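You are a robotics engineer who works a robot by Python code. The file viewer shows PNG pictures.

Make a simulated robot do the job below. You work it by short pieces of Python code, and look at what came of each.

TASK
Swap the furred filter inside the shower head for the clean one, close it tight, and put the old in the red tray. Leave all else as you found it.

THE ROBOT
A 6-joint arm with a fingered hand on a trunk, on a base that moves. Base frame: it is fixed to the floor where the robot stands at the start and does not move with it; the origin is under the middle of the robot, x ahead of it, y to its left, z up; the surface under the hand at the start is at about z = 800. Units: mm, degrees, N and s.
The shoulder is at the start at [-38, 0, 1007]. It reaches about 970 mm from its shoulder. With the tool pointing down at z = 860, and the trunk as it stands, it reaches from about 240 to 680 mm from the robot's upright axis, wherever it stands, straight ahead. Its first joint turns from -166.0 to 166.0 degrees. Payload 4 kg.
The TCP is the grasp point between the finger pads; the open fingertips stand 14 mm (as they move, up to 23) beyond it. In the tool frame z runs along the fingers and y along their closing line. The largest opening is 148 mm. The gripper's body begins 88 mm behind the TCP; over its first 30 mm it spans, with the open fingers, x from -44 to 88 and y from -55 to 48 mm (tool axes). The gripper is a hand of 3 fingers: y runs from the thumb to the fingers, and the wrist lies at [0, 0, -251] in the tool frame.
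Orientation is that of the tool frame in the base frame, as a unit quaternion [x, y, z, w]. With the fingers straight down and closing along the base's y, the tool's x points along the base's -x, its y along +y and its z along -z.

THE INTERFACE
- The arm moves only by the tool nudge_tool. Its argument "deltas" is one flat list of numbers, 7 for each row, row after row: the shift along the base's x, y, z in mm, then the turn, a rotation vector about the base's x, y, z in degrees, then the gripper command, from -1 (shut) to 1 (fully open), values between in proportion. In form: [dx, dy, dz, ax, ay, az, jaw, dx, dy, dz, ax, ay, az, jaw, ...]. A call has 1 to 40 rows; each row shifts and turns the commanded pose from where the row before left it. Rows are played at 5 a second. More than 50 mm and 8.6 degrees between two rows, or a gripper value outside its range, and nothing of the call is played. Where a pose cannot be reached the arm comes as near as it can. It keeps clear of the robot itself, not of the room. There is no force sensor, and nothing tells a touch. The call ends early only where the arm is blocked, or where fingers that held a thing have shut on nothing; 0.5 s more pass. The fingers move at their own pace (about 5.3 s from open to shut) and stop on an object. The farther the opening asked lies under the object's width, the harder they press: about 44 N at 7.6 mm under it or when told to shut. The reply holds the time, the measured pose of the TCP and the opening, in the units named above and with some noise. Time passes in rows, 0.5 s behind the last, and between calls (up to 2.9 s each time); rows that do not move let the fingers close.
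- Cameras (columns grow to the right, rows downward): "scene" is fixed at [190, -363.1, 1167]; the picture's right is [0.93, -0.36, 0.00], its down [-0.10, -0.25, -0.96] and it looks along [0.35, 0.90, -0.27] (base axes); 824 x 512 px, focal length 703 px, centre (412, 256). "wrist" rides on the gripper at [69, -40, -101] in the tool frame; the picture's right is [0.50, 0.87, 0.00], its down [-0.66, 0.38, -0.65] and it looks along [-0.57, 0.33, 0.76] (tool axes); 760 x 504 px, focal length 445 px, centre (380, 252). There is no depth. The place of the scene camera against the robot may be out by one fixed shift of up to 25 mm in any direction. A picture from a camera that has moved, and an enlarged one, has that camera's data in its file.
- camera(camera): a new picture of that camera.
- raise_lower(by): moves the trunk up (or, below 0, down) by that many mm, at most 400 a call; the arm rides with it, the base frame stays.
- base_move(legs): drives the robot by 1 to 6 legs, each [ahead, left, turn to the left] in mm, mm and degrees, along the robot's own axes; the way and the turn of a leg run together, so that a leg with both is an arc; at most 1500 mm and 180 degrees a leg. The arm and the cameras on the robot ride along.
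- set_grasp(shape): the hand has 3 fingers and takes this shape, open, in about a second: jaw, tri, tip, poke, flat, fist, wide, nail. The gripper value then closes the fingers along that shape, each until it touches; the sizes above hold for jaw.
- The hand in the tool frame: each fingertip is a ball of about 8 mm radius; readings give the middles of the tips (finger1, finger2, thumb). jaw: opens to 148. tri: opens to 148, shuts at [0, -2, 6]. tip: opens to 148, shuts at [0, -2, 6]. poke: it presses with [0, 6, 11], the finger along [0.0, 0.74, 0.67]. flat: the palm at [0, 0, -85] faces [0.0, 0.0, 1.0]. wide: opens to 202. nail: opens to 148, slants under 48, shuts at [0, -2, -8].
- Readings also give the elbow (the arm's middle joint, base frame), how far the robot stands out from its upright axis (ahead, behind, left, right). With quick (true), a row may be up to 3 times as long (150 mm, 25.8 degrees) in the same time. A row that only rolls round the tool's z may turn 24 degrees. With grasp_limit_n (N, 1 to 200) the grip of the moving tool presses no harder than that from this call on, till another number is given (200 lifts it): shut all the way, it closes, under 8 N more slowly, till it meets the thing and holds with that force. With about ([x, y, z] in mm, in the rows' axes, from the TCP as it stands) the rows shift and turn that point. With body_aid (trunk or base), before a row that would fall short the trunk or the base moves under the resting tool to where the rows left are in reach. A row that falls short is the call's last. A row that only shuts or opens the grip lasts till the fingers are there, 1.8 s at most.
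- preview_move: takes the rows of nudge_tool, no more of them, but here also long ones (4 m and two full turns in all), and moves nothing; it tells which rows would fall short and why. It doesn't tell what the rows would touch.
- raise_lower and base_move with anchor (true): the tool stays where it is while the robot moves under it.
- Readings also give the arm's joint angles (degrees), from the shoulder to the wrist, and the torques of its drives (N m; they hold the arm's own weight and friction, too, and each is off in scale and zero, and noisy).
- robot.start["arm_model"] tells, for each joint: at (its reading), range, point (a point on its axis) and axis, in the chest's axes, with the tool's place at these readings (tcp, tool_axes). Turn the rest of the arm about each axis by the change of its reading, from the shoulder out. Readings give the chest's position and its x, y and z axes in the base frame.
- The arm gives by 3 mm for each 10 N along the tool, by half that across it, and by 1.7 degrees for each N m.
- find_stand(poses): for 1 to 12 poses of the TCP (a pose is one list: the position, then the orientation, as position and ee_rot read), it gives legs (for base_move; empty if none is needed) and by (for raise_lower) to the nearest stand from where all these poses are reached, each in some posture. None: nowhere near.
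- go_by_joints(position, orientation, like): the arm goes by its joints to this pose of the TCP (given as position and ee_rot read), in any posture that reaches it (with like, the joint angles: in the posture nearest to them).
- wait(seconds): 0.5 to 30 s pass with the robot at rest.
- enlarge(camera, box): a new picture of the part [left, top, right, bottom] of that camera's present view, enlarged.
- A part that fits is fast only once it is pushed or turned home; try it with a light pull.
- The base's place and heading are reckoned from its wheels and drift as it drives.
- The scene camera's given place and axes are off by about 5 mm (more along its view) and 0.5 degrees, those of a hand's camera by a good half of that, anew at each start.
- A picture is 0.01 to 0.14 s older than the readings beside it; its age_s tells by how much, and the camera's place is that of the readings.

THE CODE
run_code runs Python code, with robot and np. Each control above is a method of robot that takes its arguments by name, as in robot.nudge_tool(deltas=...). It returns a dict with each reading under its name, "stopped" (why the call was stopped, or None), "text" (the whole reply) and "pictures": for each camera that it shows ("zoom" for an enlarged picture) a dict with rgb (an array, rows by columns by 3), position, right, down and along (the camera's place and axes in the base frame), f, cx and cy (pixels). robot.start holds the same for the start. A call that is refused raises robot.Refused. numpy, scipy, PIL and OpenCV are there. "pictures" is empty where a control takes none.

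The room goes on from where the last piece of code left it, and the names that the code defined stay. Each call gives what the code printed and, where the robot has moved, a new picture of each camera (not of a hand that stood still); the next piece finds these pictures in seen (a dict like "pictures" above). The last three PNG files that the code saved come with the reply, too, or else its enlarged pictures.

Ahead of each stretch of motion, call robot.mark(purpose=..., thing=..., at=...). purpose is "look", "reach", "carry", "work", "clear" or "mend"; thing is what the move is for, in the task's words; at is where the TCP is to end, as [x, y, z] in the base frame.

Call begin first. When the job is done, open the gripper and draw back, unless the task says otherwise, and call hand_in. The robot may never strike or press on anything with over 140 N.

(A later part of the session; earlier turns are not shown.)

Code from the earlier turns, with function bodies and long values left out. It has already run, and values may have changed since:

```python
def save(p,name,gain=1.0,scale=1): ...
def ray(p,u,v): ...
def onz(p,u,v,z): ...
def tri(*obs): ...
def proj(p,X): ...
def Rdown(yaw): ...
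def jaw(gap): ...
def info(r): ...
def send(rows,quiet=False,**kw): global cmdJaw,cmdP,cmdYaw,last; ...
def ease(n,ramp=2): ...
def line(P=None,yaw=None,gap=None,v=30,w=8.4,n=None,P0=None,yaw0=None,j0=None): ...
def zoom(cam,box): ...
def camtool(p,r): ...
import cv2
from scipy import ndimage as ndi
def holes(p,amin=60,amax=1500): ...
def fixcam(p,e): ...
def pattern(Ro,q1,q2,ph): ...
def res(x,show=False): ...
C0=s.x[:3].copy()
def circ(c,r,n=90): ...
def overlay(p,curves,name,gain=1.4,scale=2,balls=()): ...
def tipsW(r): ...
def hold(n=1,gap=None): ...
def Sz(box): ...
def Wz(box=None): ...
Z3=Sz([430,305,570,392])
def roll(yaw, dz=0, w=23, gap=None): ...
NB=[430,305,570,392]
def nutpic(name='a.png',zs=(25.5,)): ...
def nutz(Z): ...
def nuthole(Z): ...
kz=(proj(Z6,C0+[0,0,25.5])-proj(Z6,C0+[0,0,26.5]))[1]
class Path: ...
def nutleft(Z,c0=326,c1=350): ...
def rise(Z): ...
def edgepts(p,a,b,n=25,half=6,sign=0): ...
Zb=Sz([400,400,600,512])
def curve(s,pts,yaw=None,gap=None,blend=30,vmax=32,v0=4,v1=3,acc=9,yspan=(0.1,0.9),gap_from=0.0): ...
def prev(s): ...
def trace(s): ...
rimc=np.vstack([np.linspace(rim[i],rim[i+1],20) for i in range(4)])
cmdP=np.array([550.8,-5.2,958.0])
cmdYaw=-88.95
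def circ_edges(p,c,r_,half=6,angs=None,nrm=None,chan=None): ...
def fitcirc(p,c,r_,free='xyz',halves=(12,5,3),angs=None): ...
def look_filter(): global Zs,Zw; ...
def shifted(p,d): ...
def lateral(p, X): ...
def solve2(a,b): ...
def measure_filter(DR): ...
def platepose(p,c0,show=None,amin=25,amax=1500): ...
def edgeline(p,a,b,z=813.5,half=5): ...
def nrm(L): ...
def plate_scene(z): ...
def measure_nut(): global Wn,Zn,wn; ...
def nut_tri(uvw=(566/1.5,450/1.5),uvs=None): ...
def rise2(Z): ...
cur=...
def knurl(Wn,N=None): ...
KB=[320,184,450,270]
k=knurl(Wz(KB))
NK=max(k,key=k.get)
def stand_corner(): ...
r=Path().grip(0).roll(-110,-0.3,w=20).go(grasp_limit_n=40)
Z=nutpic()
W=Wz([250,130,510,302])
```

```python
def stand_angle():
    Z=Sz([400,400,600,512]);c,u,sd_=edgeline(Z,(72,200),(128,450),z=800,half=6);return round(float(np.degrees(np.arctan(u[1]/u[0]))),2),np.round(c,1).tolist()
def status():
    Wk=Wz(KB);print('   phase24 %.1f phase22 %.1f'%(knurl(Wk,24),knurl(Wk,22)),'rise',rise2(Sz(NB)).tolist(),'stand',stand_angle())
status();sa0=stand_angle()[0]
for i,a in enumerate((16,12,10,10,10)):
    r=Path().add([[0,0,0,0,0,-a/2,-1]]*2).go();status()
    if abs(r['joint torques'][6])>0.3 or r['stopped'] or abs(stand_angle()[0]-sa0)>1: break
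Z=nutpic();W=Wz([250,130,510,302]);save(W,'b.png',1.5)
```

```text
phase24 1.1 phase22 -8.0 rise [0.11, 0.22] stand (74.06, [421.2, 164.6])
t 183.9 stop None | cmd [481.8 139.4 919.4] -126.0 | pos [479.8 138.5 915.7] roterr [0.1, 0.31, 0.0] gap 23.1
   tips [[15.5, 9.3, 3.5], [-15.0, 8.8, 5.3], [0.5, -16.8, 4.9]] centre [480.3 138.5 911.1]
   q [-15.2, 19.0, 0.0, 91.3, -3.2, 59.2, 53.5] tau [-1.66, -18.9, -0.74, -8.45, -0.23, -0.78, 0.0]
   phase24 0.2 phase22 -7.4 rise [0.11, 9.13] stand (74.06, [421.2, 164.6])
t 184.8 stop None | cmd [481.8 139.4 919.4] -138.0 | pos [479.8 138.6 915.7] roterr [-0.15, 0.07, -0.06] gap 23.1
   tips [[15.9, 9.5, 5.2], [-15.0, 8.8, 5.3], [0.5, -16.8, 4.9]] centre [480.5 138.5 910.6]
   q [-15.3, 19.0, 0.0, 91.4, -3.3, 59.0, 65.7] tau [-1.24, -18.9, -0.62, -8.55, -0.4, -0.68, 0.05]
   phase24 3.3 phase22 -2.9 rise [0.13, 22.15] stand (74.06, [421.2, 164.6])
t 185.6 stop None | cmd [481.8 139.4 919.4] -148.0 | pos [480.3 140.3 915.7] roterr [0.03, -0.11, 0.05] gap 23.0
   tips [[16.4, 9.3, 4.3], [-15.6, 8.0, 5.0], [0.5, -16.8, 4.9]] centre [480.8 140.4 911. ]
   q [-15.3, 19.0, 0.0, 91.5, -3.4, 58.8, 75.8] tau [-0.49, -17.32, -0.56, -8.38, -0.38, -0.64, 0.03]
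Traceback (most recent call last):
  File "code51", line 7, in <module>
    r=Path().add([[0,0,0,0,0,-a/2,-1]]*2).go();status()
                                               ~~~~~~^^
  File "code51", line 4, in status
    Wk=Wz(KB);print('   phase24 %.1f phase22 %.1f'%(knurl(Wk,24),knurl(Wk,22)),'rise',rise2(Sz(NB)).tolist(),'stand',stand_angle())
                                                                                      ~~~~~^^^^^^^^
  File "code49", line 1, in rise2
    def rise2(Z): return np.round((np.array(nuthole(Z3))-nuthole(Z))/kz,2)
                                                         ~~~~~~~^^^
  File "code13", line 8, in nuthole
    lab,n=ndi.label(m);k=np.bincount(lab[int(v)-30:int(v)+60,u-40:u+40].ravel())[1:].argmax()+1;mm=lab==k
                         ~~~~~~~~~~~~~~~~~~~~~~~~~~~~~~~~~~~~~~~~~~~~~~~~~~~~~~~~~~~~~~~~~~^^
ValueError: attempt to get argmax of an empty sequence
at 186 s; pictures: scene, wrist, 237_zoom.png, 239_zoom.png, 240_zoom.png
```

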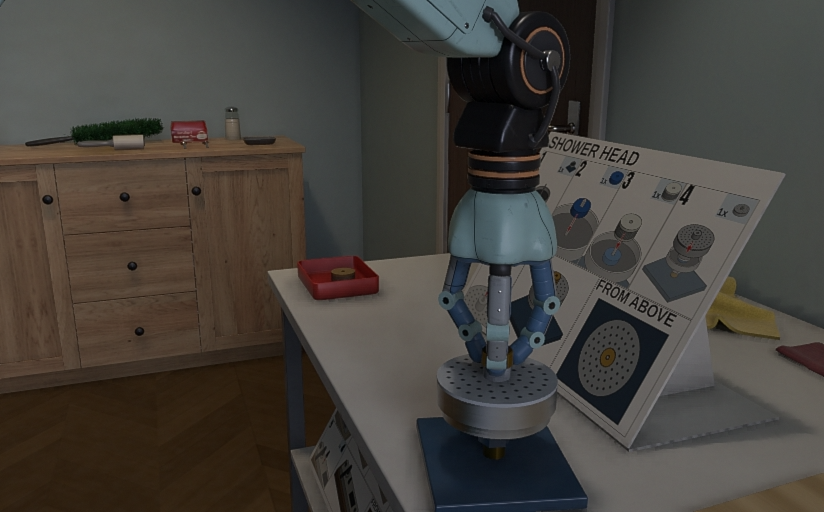

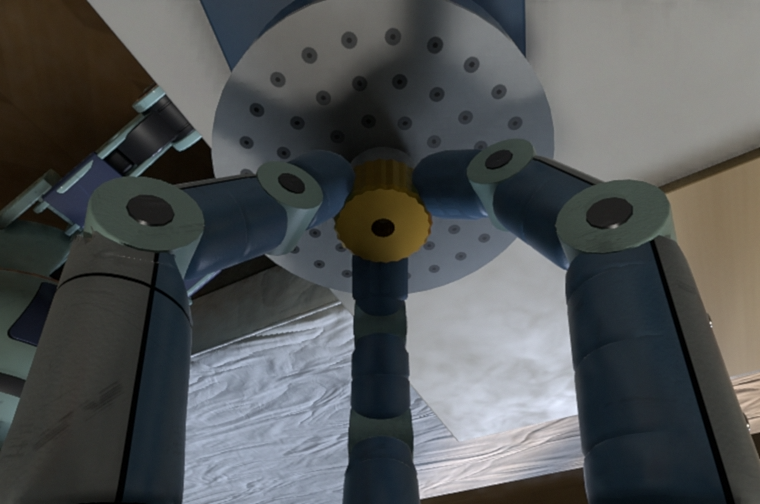

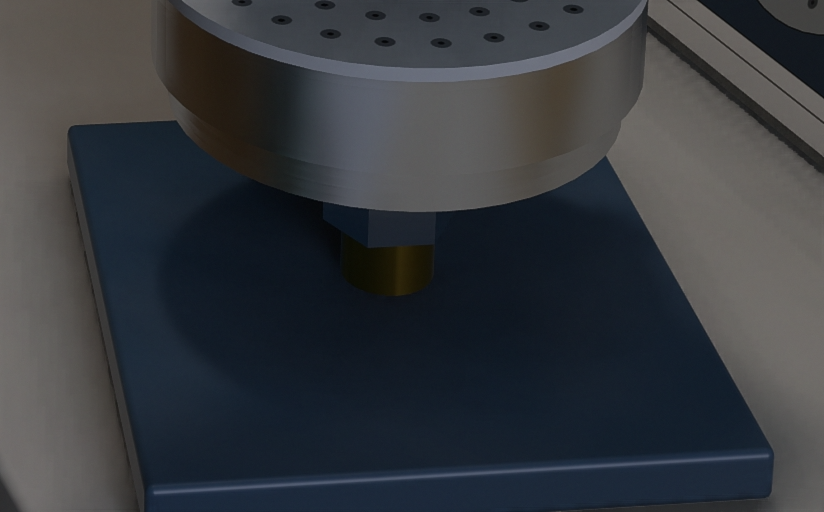

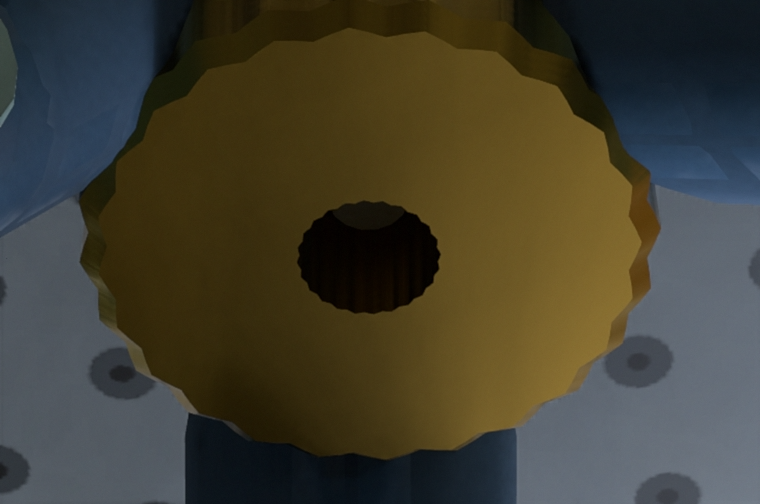

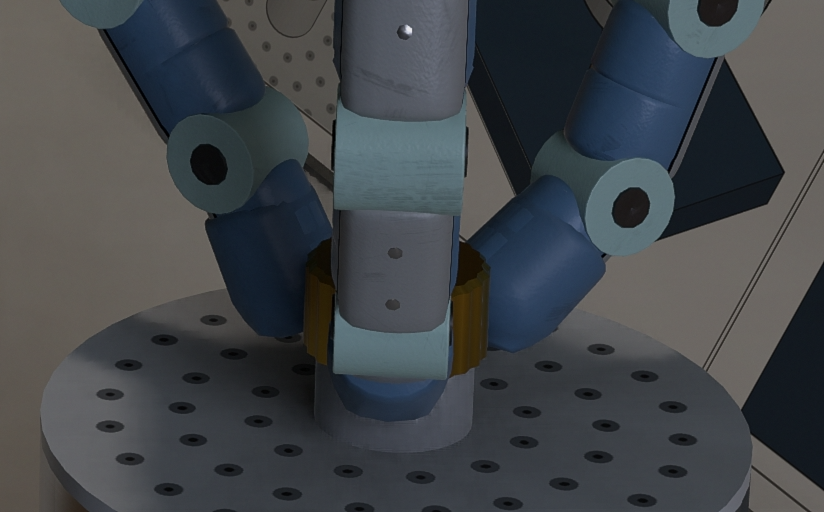

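```python
def status():
    Wk=Wz(KB)
    try: h=rise2(Sz(NB)).tolist()
    except Exception: h=None
    ph=knurl(Wk,24);print('   phase %.1f  in-hand phase %.1f'%(ph,(ph-cmdYaw)%15),'rise',h,'stand',stand_angle())
status()
for i,a in enumerate((12,12,12,12)):
    r=Path().add([[0,0,0,0,0,-a/2,-1]]*2).go();status()
    if abs(r['joint torques'][6])>0.3 or r['stopped'] or abs(stand_angle()[0]-sa0)>1: break
Z=nutpic();W=Wz([250,130,510,302]);save(W,'b.png',1.5)
```

```text
phase 6.1  in-hand phase 4.1 rise None stand (74.06, [421.2, 164.6])
t 186.2 stop None | cmd [481.8 139.4 919.4] -160.0 | pos [480.4 140.4 915.8] roterr [0.19, 0.27, 0.39] gap 23.0
   tips [[15.0, 9.3, 3.6], [-15.6, 8.0, 5.0], [0.5, -16.8, 4.9]] centre [480.4 140.2 911.3]
   q [-15.2, 19.1, 0.0, 91.3, -3.1, 59.1, 87.2] tau [-0.7, -18.2, -0.7, -9.15, -0.27, -0.64, 0.0]
numpy/_core/fromnumeric.py:3860: RuntimeWarning: Mean of empty slice.
  return _methods._mean(a, axis=axis, dtype=dtype,
numpy/_core/_methods.py:144: RuntimeWarning: invalid value encountered in scalar divide
  ret = ret.dtype.type(ret / rcount)
   phase -5.4  in-hand phase 4.6 rise [-0.04, nan] stand (74.06, [421.2, 164.6])
t 187.1 stop None | cmd [481.8 139.4 919.4] -172.0 | pos [480.2 140.4 915.8] roterr [0.33, 0.25, 0.15] gap 22.8
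   tips [[15.5, 9.2, 3.8], [-14.3, 9.2, 5.2], [0.5, -16.8, 4.9]] centre [480.8 140.  911.2]
   q [-15.2, 19.0, 0.0, 91.4, -3.1, 59.0, 99.3] tau [-0.68, -18.33, -0.56, -9.11, -0.25, -0.6, 0.06]
   phase -1.2  in-hand phase 5.8 rise [0.01, 9.34] stand (74.06, [421.2, 164.6])
t 187.9 stop None | cmd [481.8 139.4 919.4] -184.0 | pos [480.2 140.5 915.9] roterr [0.35, 0.22, -0.13] gap 22.8
   tips [[15.5, 9.2, 3.8], [-14.3, 9.2, 5.2], [0.5, -16.8, 4.9]] centre [480.7 140.  911.3]
   q [-15.2, 19.0, 0.0, 91.4, -3.0, 58.9, 111.6] tau [-1.0, -19.42, -0.54, -9.77, -0.34, -0.67, 0.0]
   phase 1.8  in-hand phase 5.8 rise [-0.25, 0.0] stand (74.06, [421.2, 164.6])
t 188.6 stop None | cmd [481.8 139.4 919.4] -196.0 | pos [480.3 140.6 915.7] roterr [0.47, 0.05, 0.13] gap 22.8
   tips [[15.5, 9.2, 3.8], [-14.3, 9.2, 5.2], [0.5, -16.8, 4.9]] centre [480.7 140.  911.1]
   q [-15.2, 19.0, 0.0, 91.4, -3.0, 58.8, 123.4] tau [-0.17, -18.58, -0.36, -9.83, -0.51, -1.03, 0.07]
   phase 5.6  in-hand phase 6.6 rise [-3.21, 0.03] stand (74.06, [421.2, 164.6])
at 189 s; pictures: scene, wrist, a.png, b.png
```

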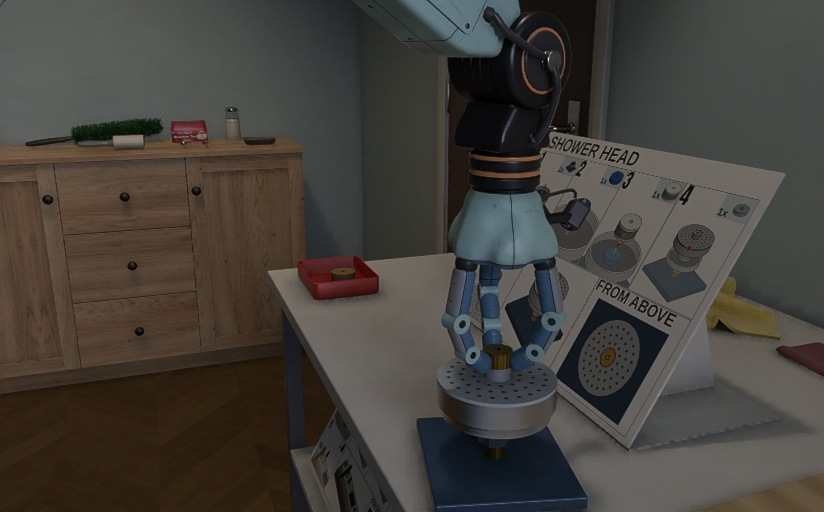

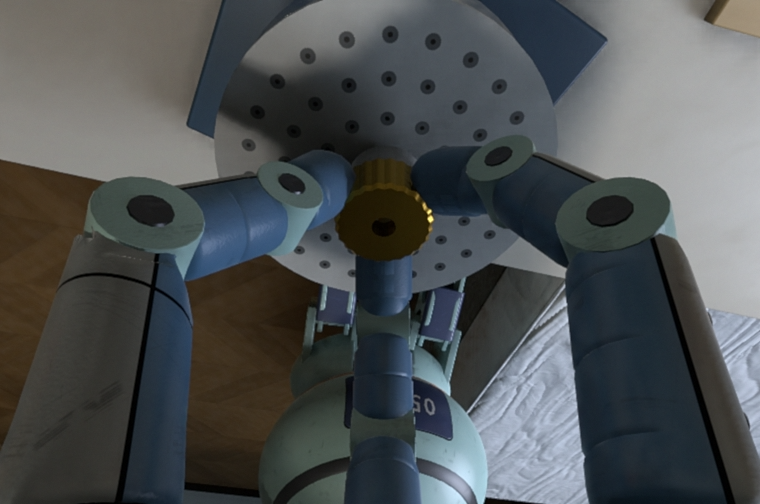

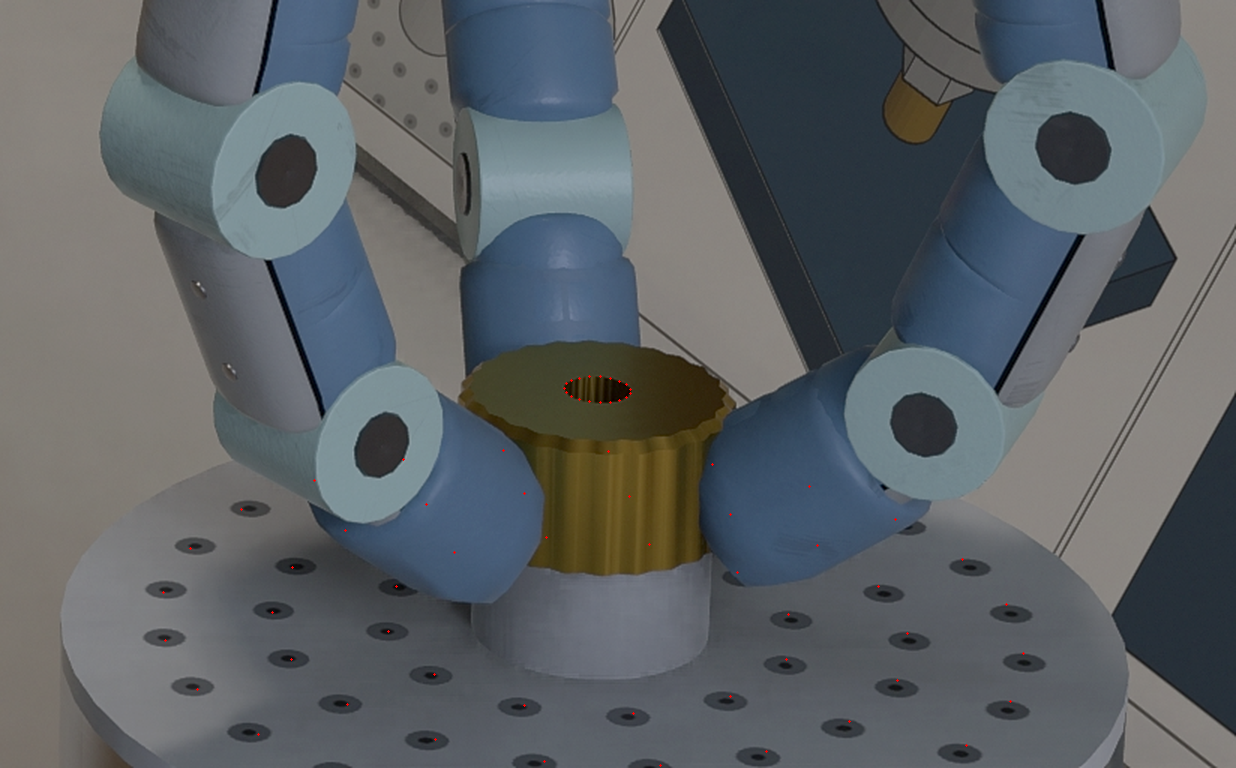

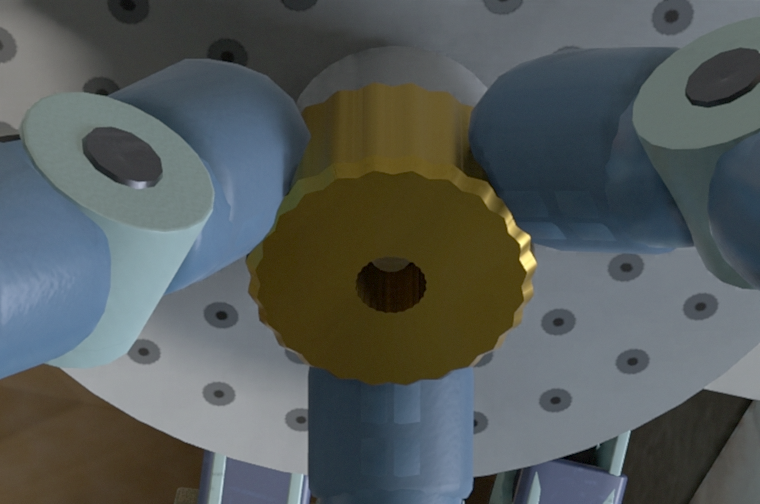

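```python
import warnings;warnings.filterwarnings('ignore')
for i,a in enumerate((14,14,14)):
    r=Path().add([[0,0,0,0,0,-a/2,-1]]*2).go();status()
    if abs(r['joint torques'][6])>0.3 or r['stopped'] or abs(stand_angle()[0]-sa0)>1: break
Z=nutpic();W=Wz([250,130,510,302]);save(W,'b.png',1.5)
ps,Zp=plate_scene(893.7)
```

```text
t 189.3 stop None | cmd [481.8 139.4 919.4] -210.0 | pos [480.5 140.7 915.7] roterr [-0.05, 0.25, 0.2] gap 22.8
   tips [[16.2, 8.1, 4.2], [-14.3, 9.2, 5.2], [0.5, -16.8, 4.9]] centre [481.1 140.2 910.9]
   q [-15.3, 19.2, 0.0, 91.2, -3.4, 59.2, 137.7] tau [0.52, -18.41, -0.58, -9.73, -0.87, -1.07, 0.13]
   phase 7.3  in-hand phase 7.3 rise [-3.77, -0.01] stand (74.06, [421.2, 164.6])
t 190.0 stop None | cmd [481.8 139.4 919.4] -224.0 | pos [479.  140.1 916.4] roterr [0.04, 0.11, 0.31] gap 23.0
   tips [[17.2, 8.7, 3.7], [-13.8, 10.1, 4.2], [0.5, -16.8, 4.9]] centre [479.5 138.7 912.1]
   q [-15.3, 19.0, 0.0, 91.5, -3.3, 58.8, 151.6] tau [0.38, -18.56, -0.61, -8.78, -0.76, -0.37, 0.2]
   phase -3.4  in-hand phase 10.6 rise [-0.35, -0.06] stand (74.06, [421.2, 164.6])
t 190.8 stop None | cmd [481.8 139.4 919.4] -238.0 | pos [479.3 140.3 916.2] roterr [0.21, 0.14, 0.36] gap 23.3
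   tips [[17.2, 8.7, 3.7], [-13.8, 10.1, 4.2], [0.5, -16.8, 4.9]] centre [479.4 138.9 911.9]
   q [-15.3, 19.0, 0.0, 91.4, -3.1, 58.7, 165.3] tau [-0.73, -17.62, -0.46, -8.52, -0.34, -0.58, 0.23]
   phase -1.8  in-hand phase 11.2 rise [-0.16, -0.11] stand (74.06, [421.2, 164.6])
plate [479.41, 137.11, 893.67, 0.01, 0.01, 11.46] n 37 rms 0.23
  offset [-0.21, -0.55, -0.15]
at 191 s; pictures: scene, wrist, a.png, b.png
```

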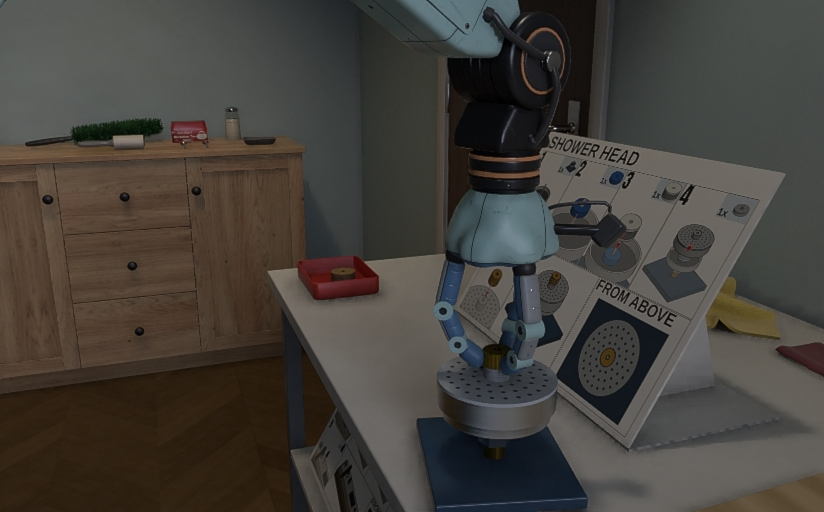

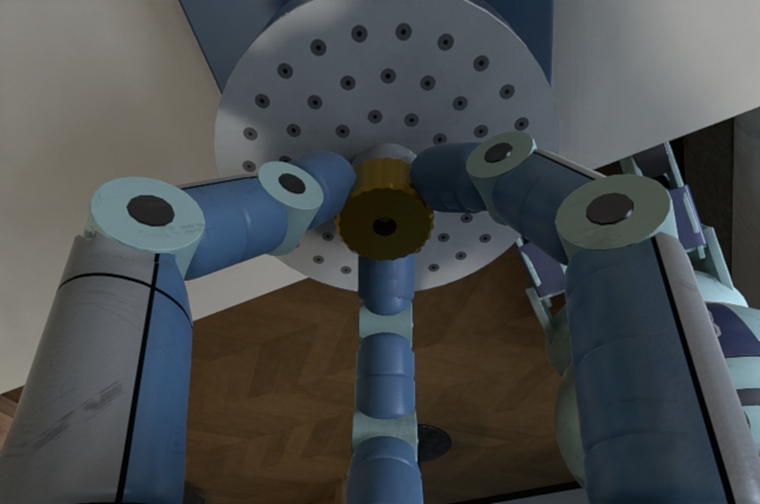

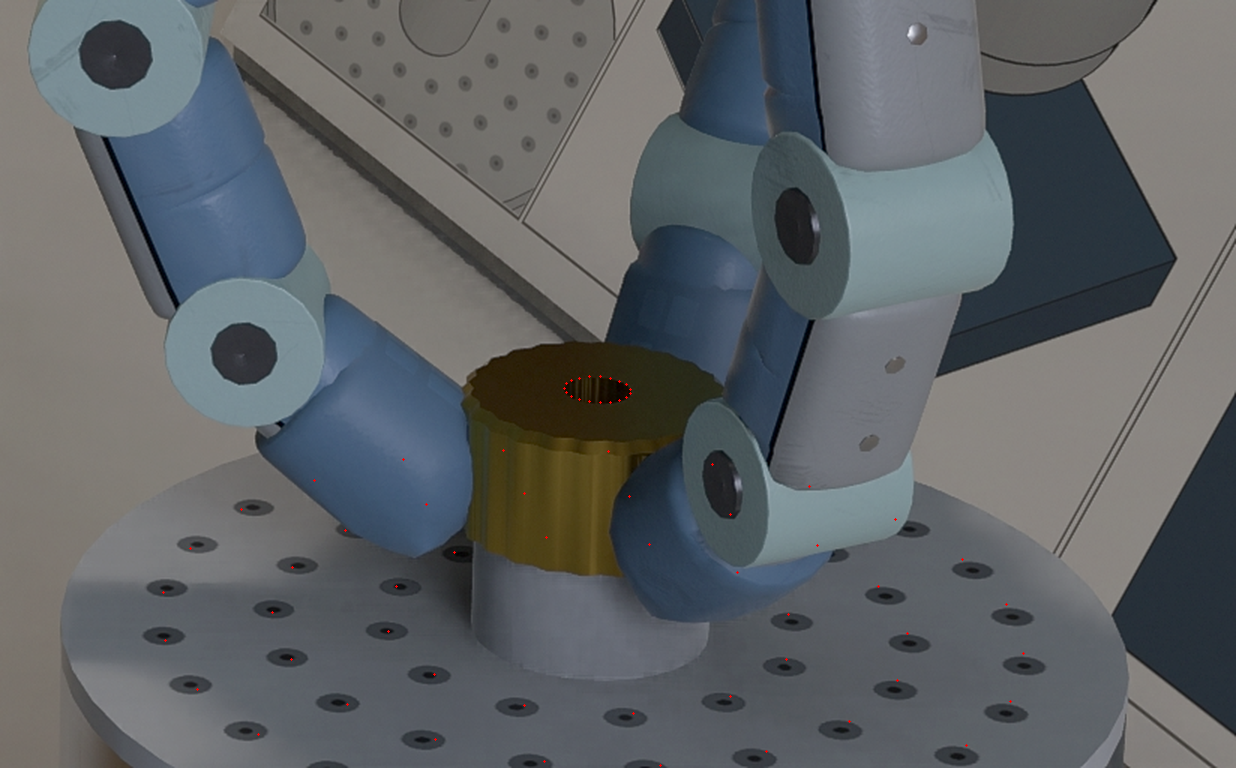

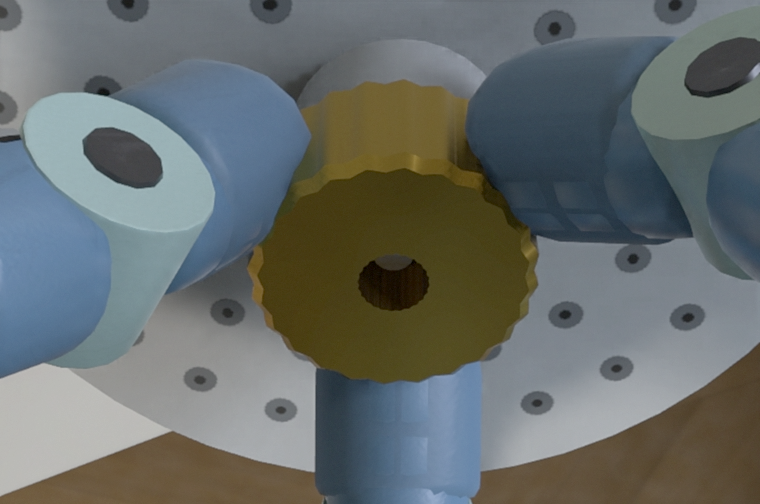

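```python
robot.mark(purpose='work',thing='brass nut (wind back for the last tightening)',at=cmdP.tolist())
r=Path().grip(38).roll(-165,1.5).go()
assert r['finger_gap']>33
status()
robot.mark(purpose='work',thing='brass nut (tighten)',at=cmdP.tolist())
r=Path().grip(0).add([[0,0,0,0,0,-7,-1]]*2).go(grasp_limit_n=200);status()
for i,a in enumerate((12,12)):
    if abs(r['joint torques'][6])>0.42 or r['stopped'] or abs(stand_angle()[0]-sa0)>1: break
    r=Path().add([[0,0,0,0,0,-a/2,-1]]*2).go();status()
Z=nutpic();W=Wz([250,130,510,302]);save(W,'b.png',1.5)
```

```text
t 193.0 stop None | cmd [481.8 139.4 920.9] -165.0 | pos [481.3 140.4 919.1] roterr [-0.13, 0.1, 0.06] gap 38.9
   tips [[22.8, 13.3, 6.2], [-24.3, 13.9, 5.4], [0.2, -27.5, 5.7]] centre [480.8 140.4 913.3]
   q [-15.4, 19.0, 0.0, 91.0, -3.5, 59.4, 92.8] tau [-1.66, -17.32, -0.63, -7.34, -0.09, 0.04, 0.0]
   phase -0.5  in-hand phase 14.5 rise [-0.03, 8.73] stand (74.06, [421.2, 164.6])
t 194.9 stop None | cmd [481.8 139.4 920.9] -179.0 | pos [480.6 140.5 917.6] roterr [0.11, 0.23, 0.15] gap 22.1
   tips [[17.1, 6.6, 5.5], [-13.1, 12.0, 5.5], [0.3, -17.5, 5.2]] centre [482.  140.2 912.2]
   q [-15.4, 19.0, 0.0, 91.3, -3.4, 59.2, 106.9] tau [-0.93, -20.14, -0.55, -8.98, -0.3, -0.51, 0.01]
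   phase -1.0  in-hand phase 13.0 rise [-0.23, 10.99] stand (74.06, [421.2, 164.6])
t 195.7 stop None | cmd [481.8 139.4 920.9] -191.0 | pos [480.3 140.8 917.6] roterr [0.14, 0.22, 0.67] gap 22.1
   tips [[19.4, 4.4, 4.9], [-10.4, 13.6, 3.7], [0.3, -17.5, 5.2]] centre [483.3 140.1 913. ]
   q [-15.4, 19.0, 0.0, 91.3, -3.2, 59.1, 118.1] tau [0.24, -20.52, -0.53, -9.96, -0.52, -0.97, 0.21]
   phase 0.1  in-hand phase 11.1 rise [-1.28, 1.79] stand (74.06, [421.2, 164.6])
t 196.6 stop None | cmd [481.8 139.4 920.9] -203.0 | pos [480.8 140.5 917.7] roterr [0.18, -0.27, 0.85] gap 22.2
   tips [[17.9, 5.2, 5.1], [-11.9, 12.0, 5.0], [0.3, -17.5, 5.2]] centre [482.8 139.8 912.6]
   q [-15.4, 18.7, 0.0, 91.7, -3.3, 58.6, 130.1] tau [0.33, -19.6, -0.71, -9.33, -0.52, -0.12, 0.31]
   phase -2.4  in-hand phase 5.6 rise [-3.88, -0.12] stand (74.06, [421.2, 164.6])
at 197 s; pictures: scene, wrist, a.png, b.png
```

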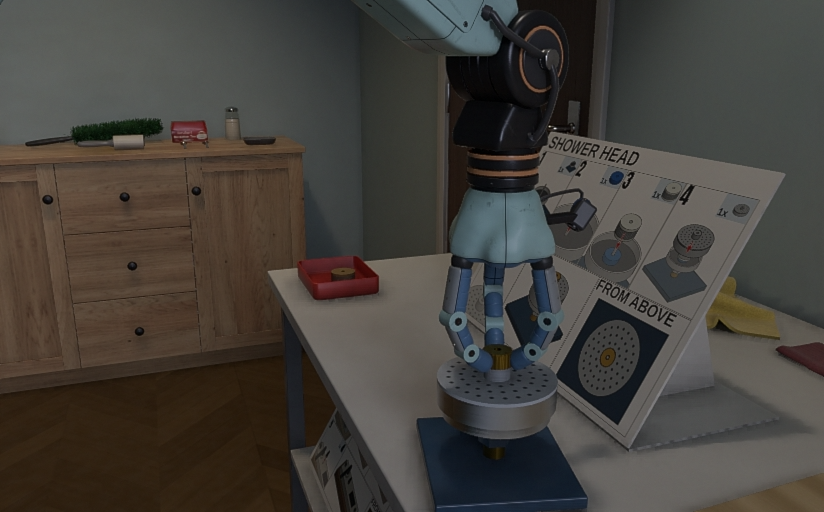

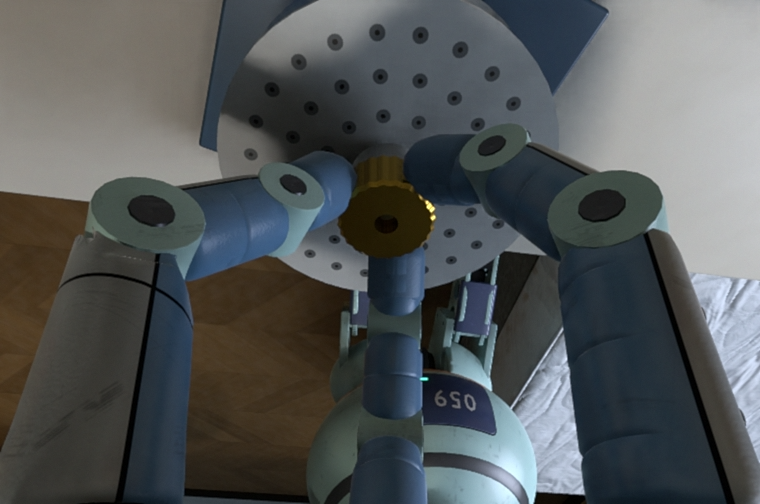

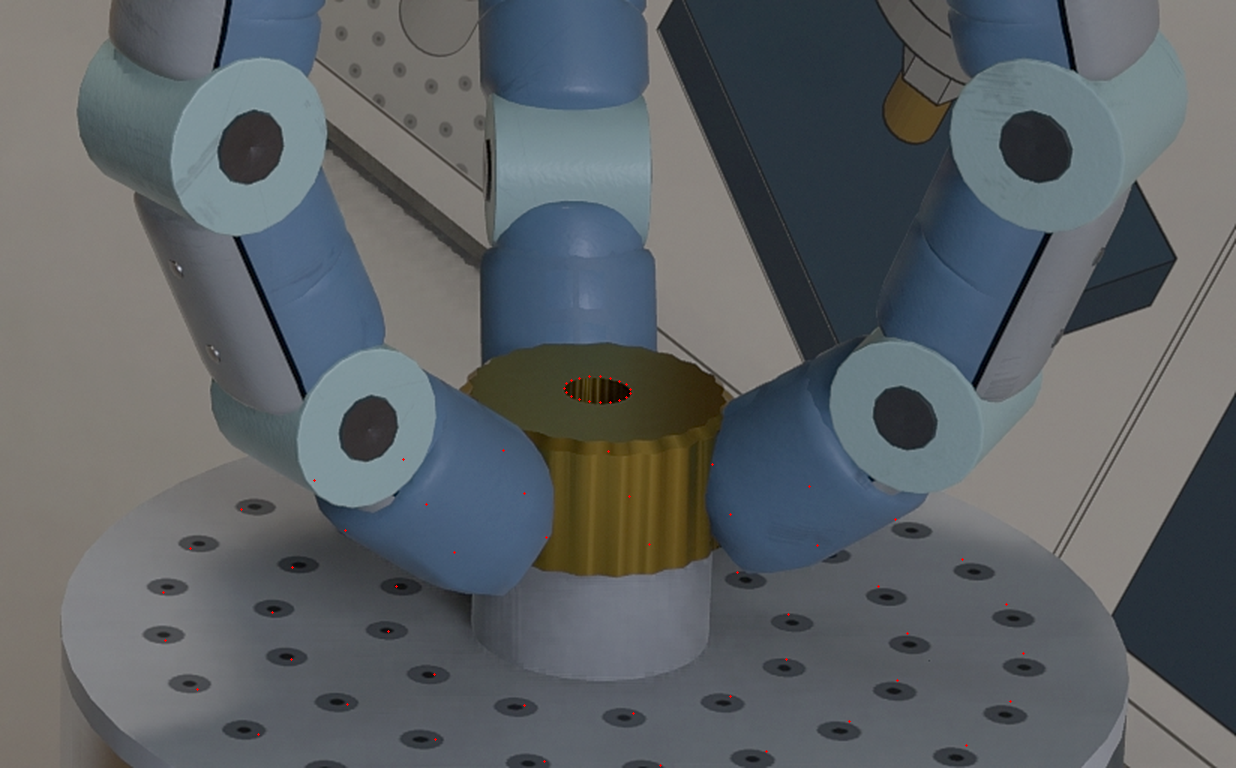

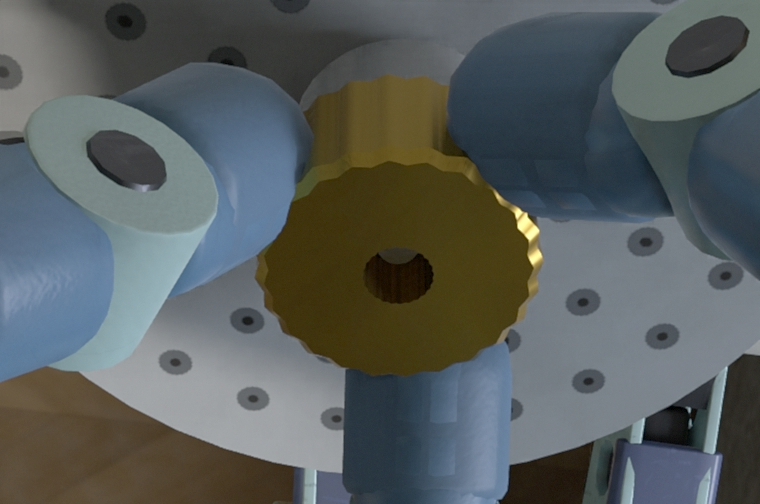

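```python
for a in (9,9):
    r=Path().add([[0,0,0,0,0,-a/2,-1]]*2).go();status()
    if abs(r['joint torques'][6])>0.42 or r['stopped'] or abs(stand_angle()[0]-sa0)>1: break
Z=nutpic();W=Wz([250,130,510,302]);save(W,'b.png',1.5)
```

```text
t 197.5 stop None | cmd [481.8 139.4 920.9] -212.0 | pos [480.6 140.8 917. ] roterr [-0.03, -0.11, 0.79] gap 22.6
   tips [[17.8, 6.3, 4.8], [-12.8, 12.5, 5.1], [0.3, -17.5, 5.2]] centre [481.9 139.5 912. ]
   q [-15.4, 18.8, 0.0, 91.5, -3.4, 58.8, 139.1] tau [0.39, -19.74, -0.68, -9.46, -0.52, -0.14, 0.52]
   phase 1.2  in-hand phase 3.2 rise [-3.89, -0.18] stand (74.05, [421.2, 164.6])
at 197 s; pictures: scene, wrist, a.png, b.png
```

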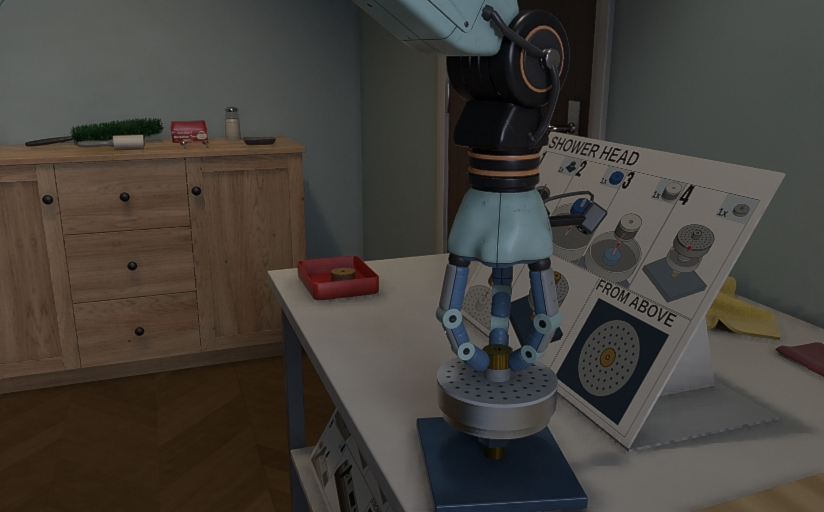

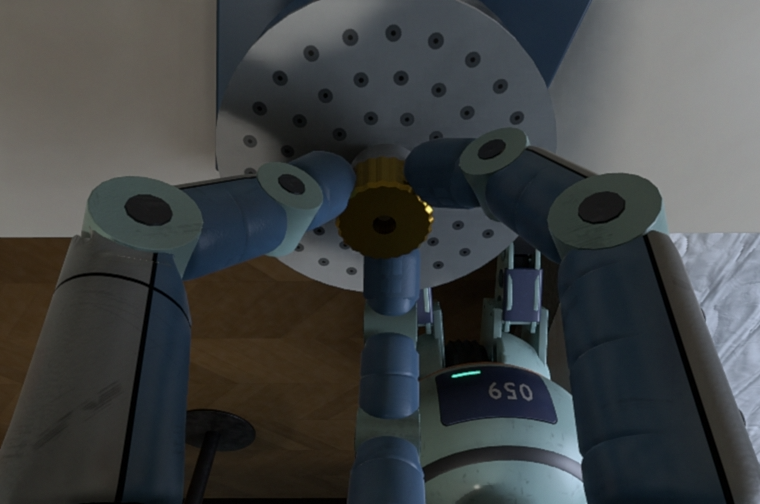

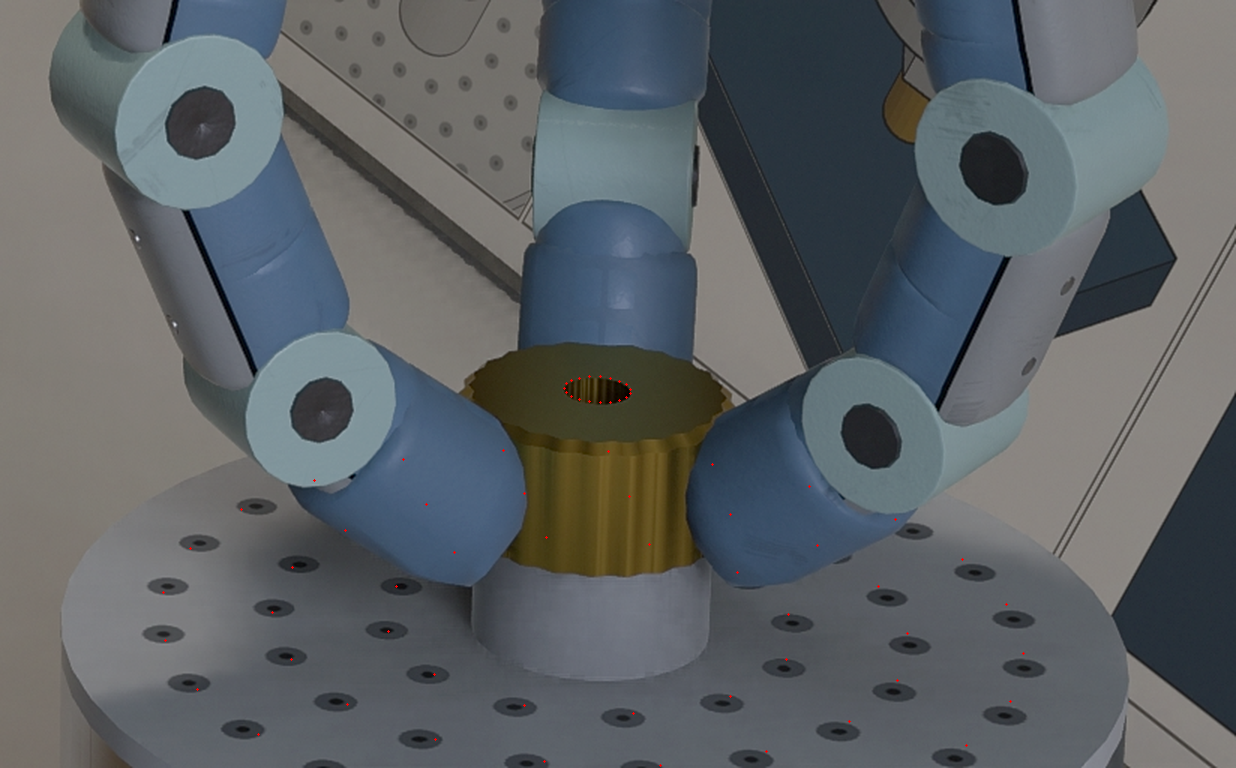

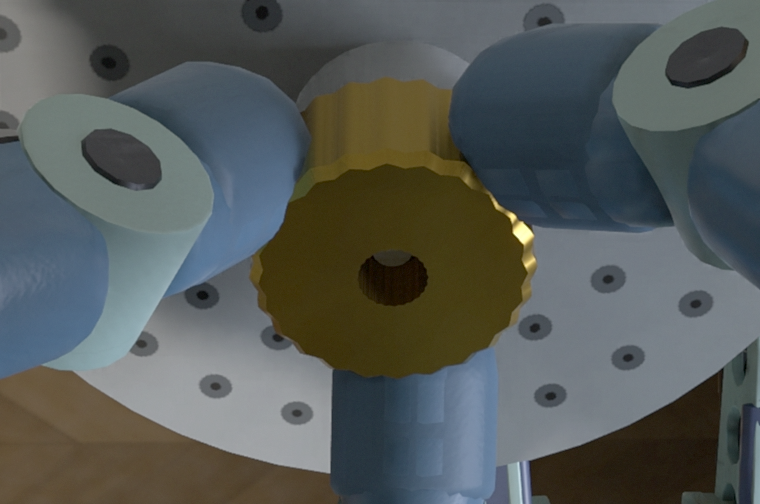

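```python
robot.mark(purpose='clear',thing='shower head',at=[430,160,1030])
r=Path().grip(40).go();status()
assert r['finger_gap']>34
r=Path().curve([[481.8,139.4,985],[430,160,1030]],gap=100,blend=[30],acc=6,v0=4,v1=3,vmax=22,gap_from=0.1).go()
Z=nutpic();print('rise',rise2(Z).tolist())
ps,Zp=plate_scene(893.7)
Zf=Sz([400,320,600,445]);overlay(Zf,[circ(C0+[0,0,-24],53.5)],'b.png',scale=1.2)
Zt=Sz([270,215,410,310]);overlay(Zt,[rimc],'c.png',scale=1)
Sf=robot.camera(camera='scene')['pictures']['scene']
print('stand',stand_angle(),np.degrees(np.arctan(np.divide(*edgeline(Zb,(72,200),(128,450),z=800,half=6)[1][::-1]))),edgeline(Zb,(72,200),(128,450),z=800,half=6)[0])
```

```text
t 198.5 stop None | cmd [481.8 139.4 920.9] -212.0 | pos [482.2 140.  920.4] roterr [0.08, -0.14, -0.16] gap 41.3
   tips [[23.3, 13.0, 5.4], [-24.2, 14.3, 6.4], [0.0, -28.0, 5.3]] centre [482.1 140.4 914.7]
   q [-15.3, 18.8, 0.0, 91.2, -3.4, 59.1, 139.8] tau [-1.64, -16.82, -0.66, -7.08, -0.06, 0.0, 0.04]
   phase -0.6  in-hand phase 1.4 rise [-2.91, -0.01] stand (74.05, [421.2, 164.6])
t 200.7 stop None | cmd [ 430.  160. 1030.] -212.0 | pos [ 429.3  159.6 1027.2] roterr [0.08, -0.14, -0.16] gap 97.4
   tips [[48.6, 28.7, 6.5], [-49.8, 29.1, 5.6], [-0.4, -58.1, 5.8]] centre [ 428.9  160.  1021.2]
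   q [-20.6, 7.2, 0.0, 90.8, -4.2, 71.3, 144.7] tau [-1.33, -14.46, -0.71, -7.31, -0.01, -0.09, -0.07]
rise [-0.02, -0.02]
plate [479.39, 137.03, 893.77, 0.01, 0.01, 11.23] n 45 rms 0.24
  offset [-0.23, -0.64, -0.05]
stand (74.05, [421.2, 164.6]) 74.07171608127858 [421.2 164.6]
at 201 s; pictures: scene, wrist, a.png, b.png, c.png
```

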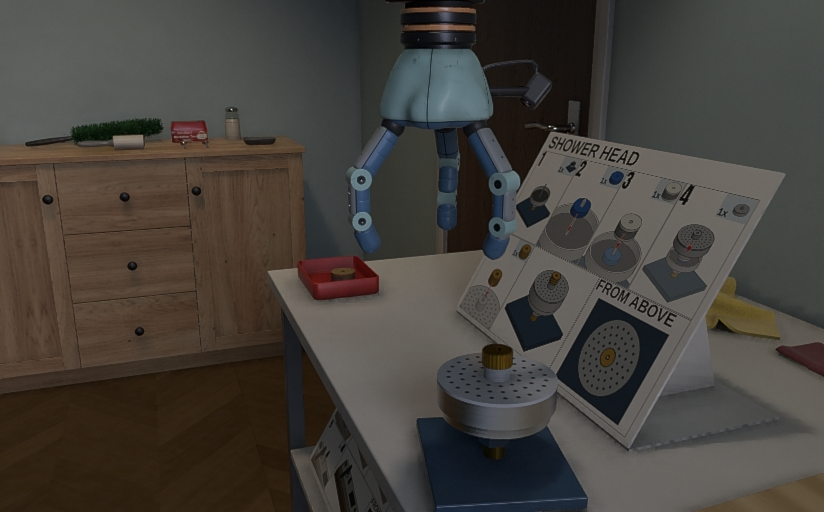

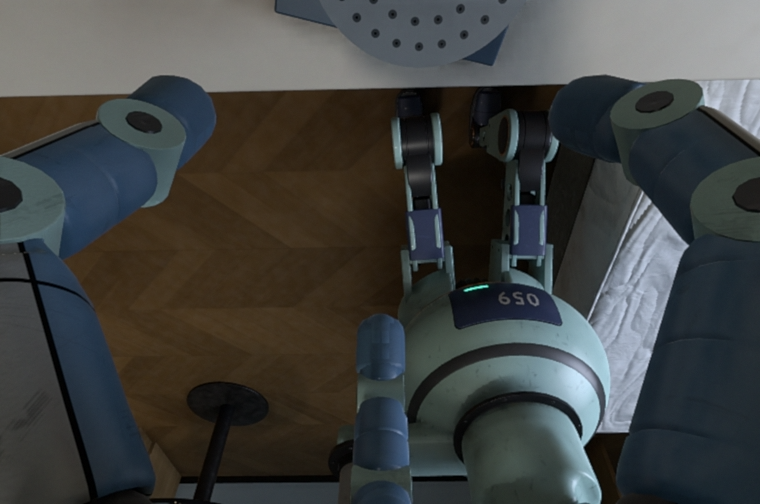

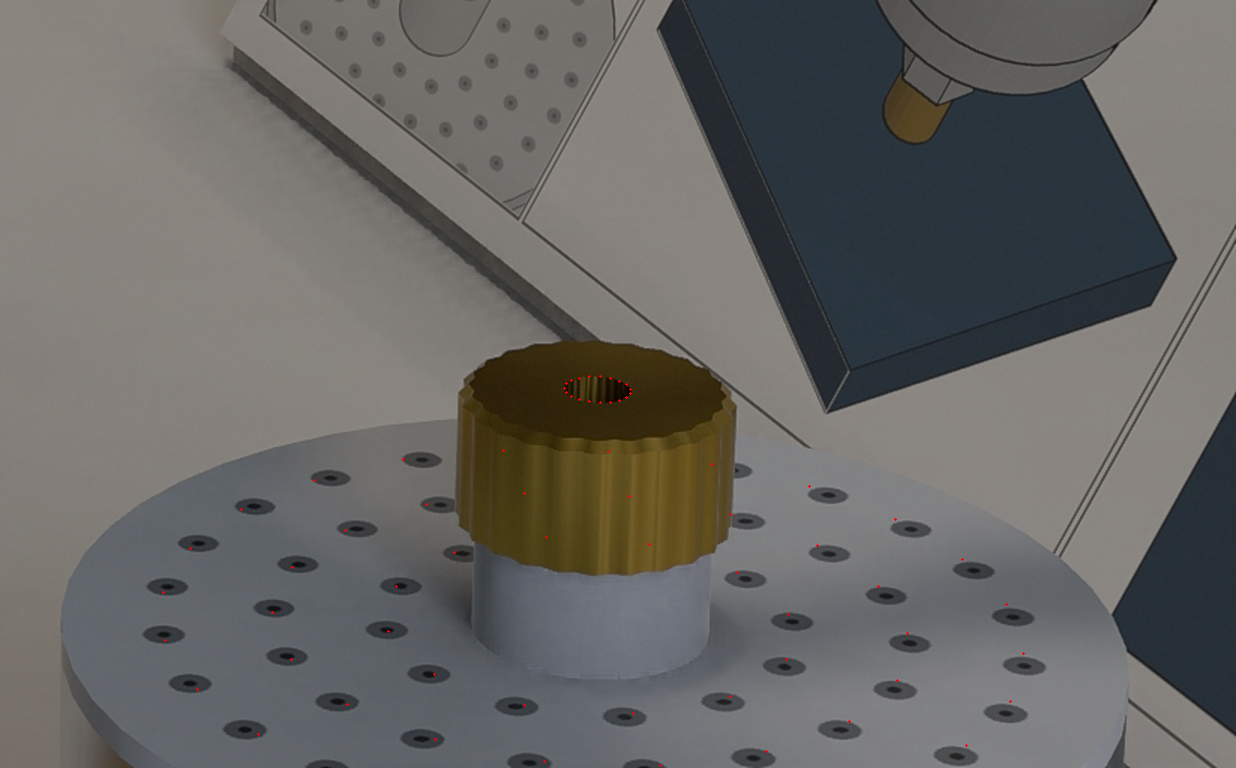

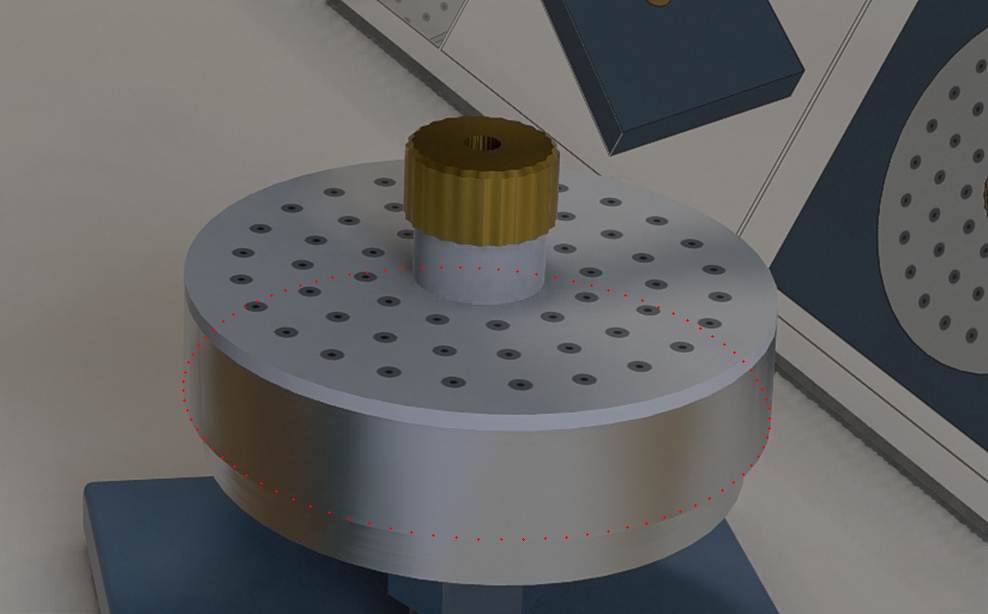

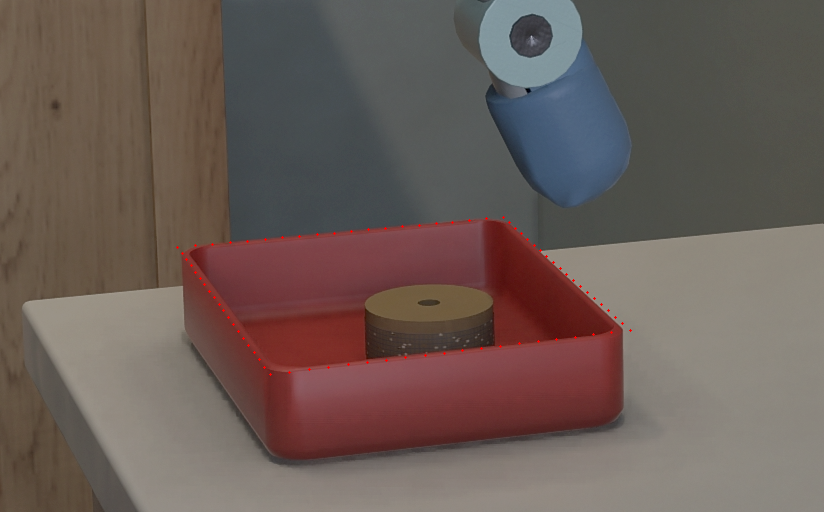

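Request:
hand_in()

```text
Handed in.
```

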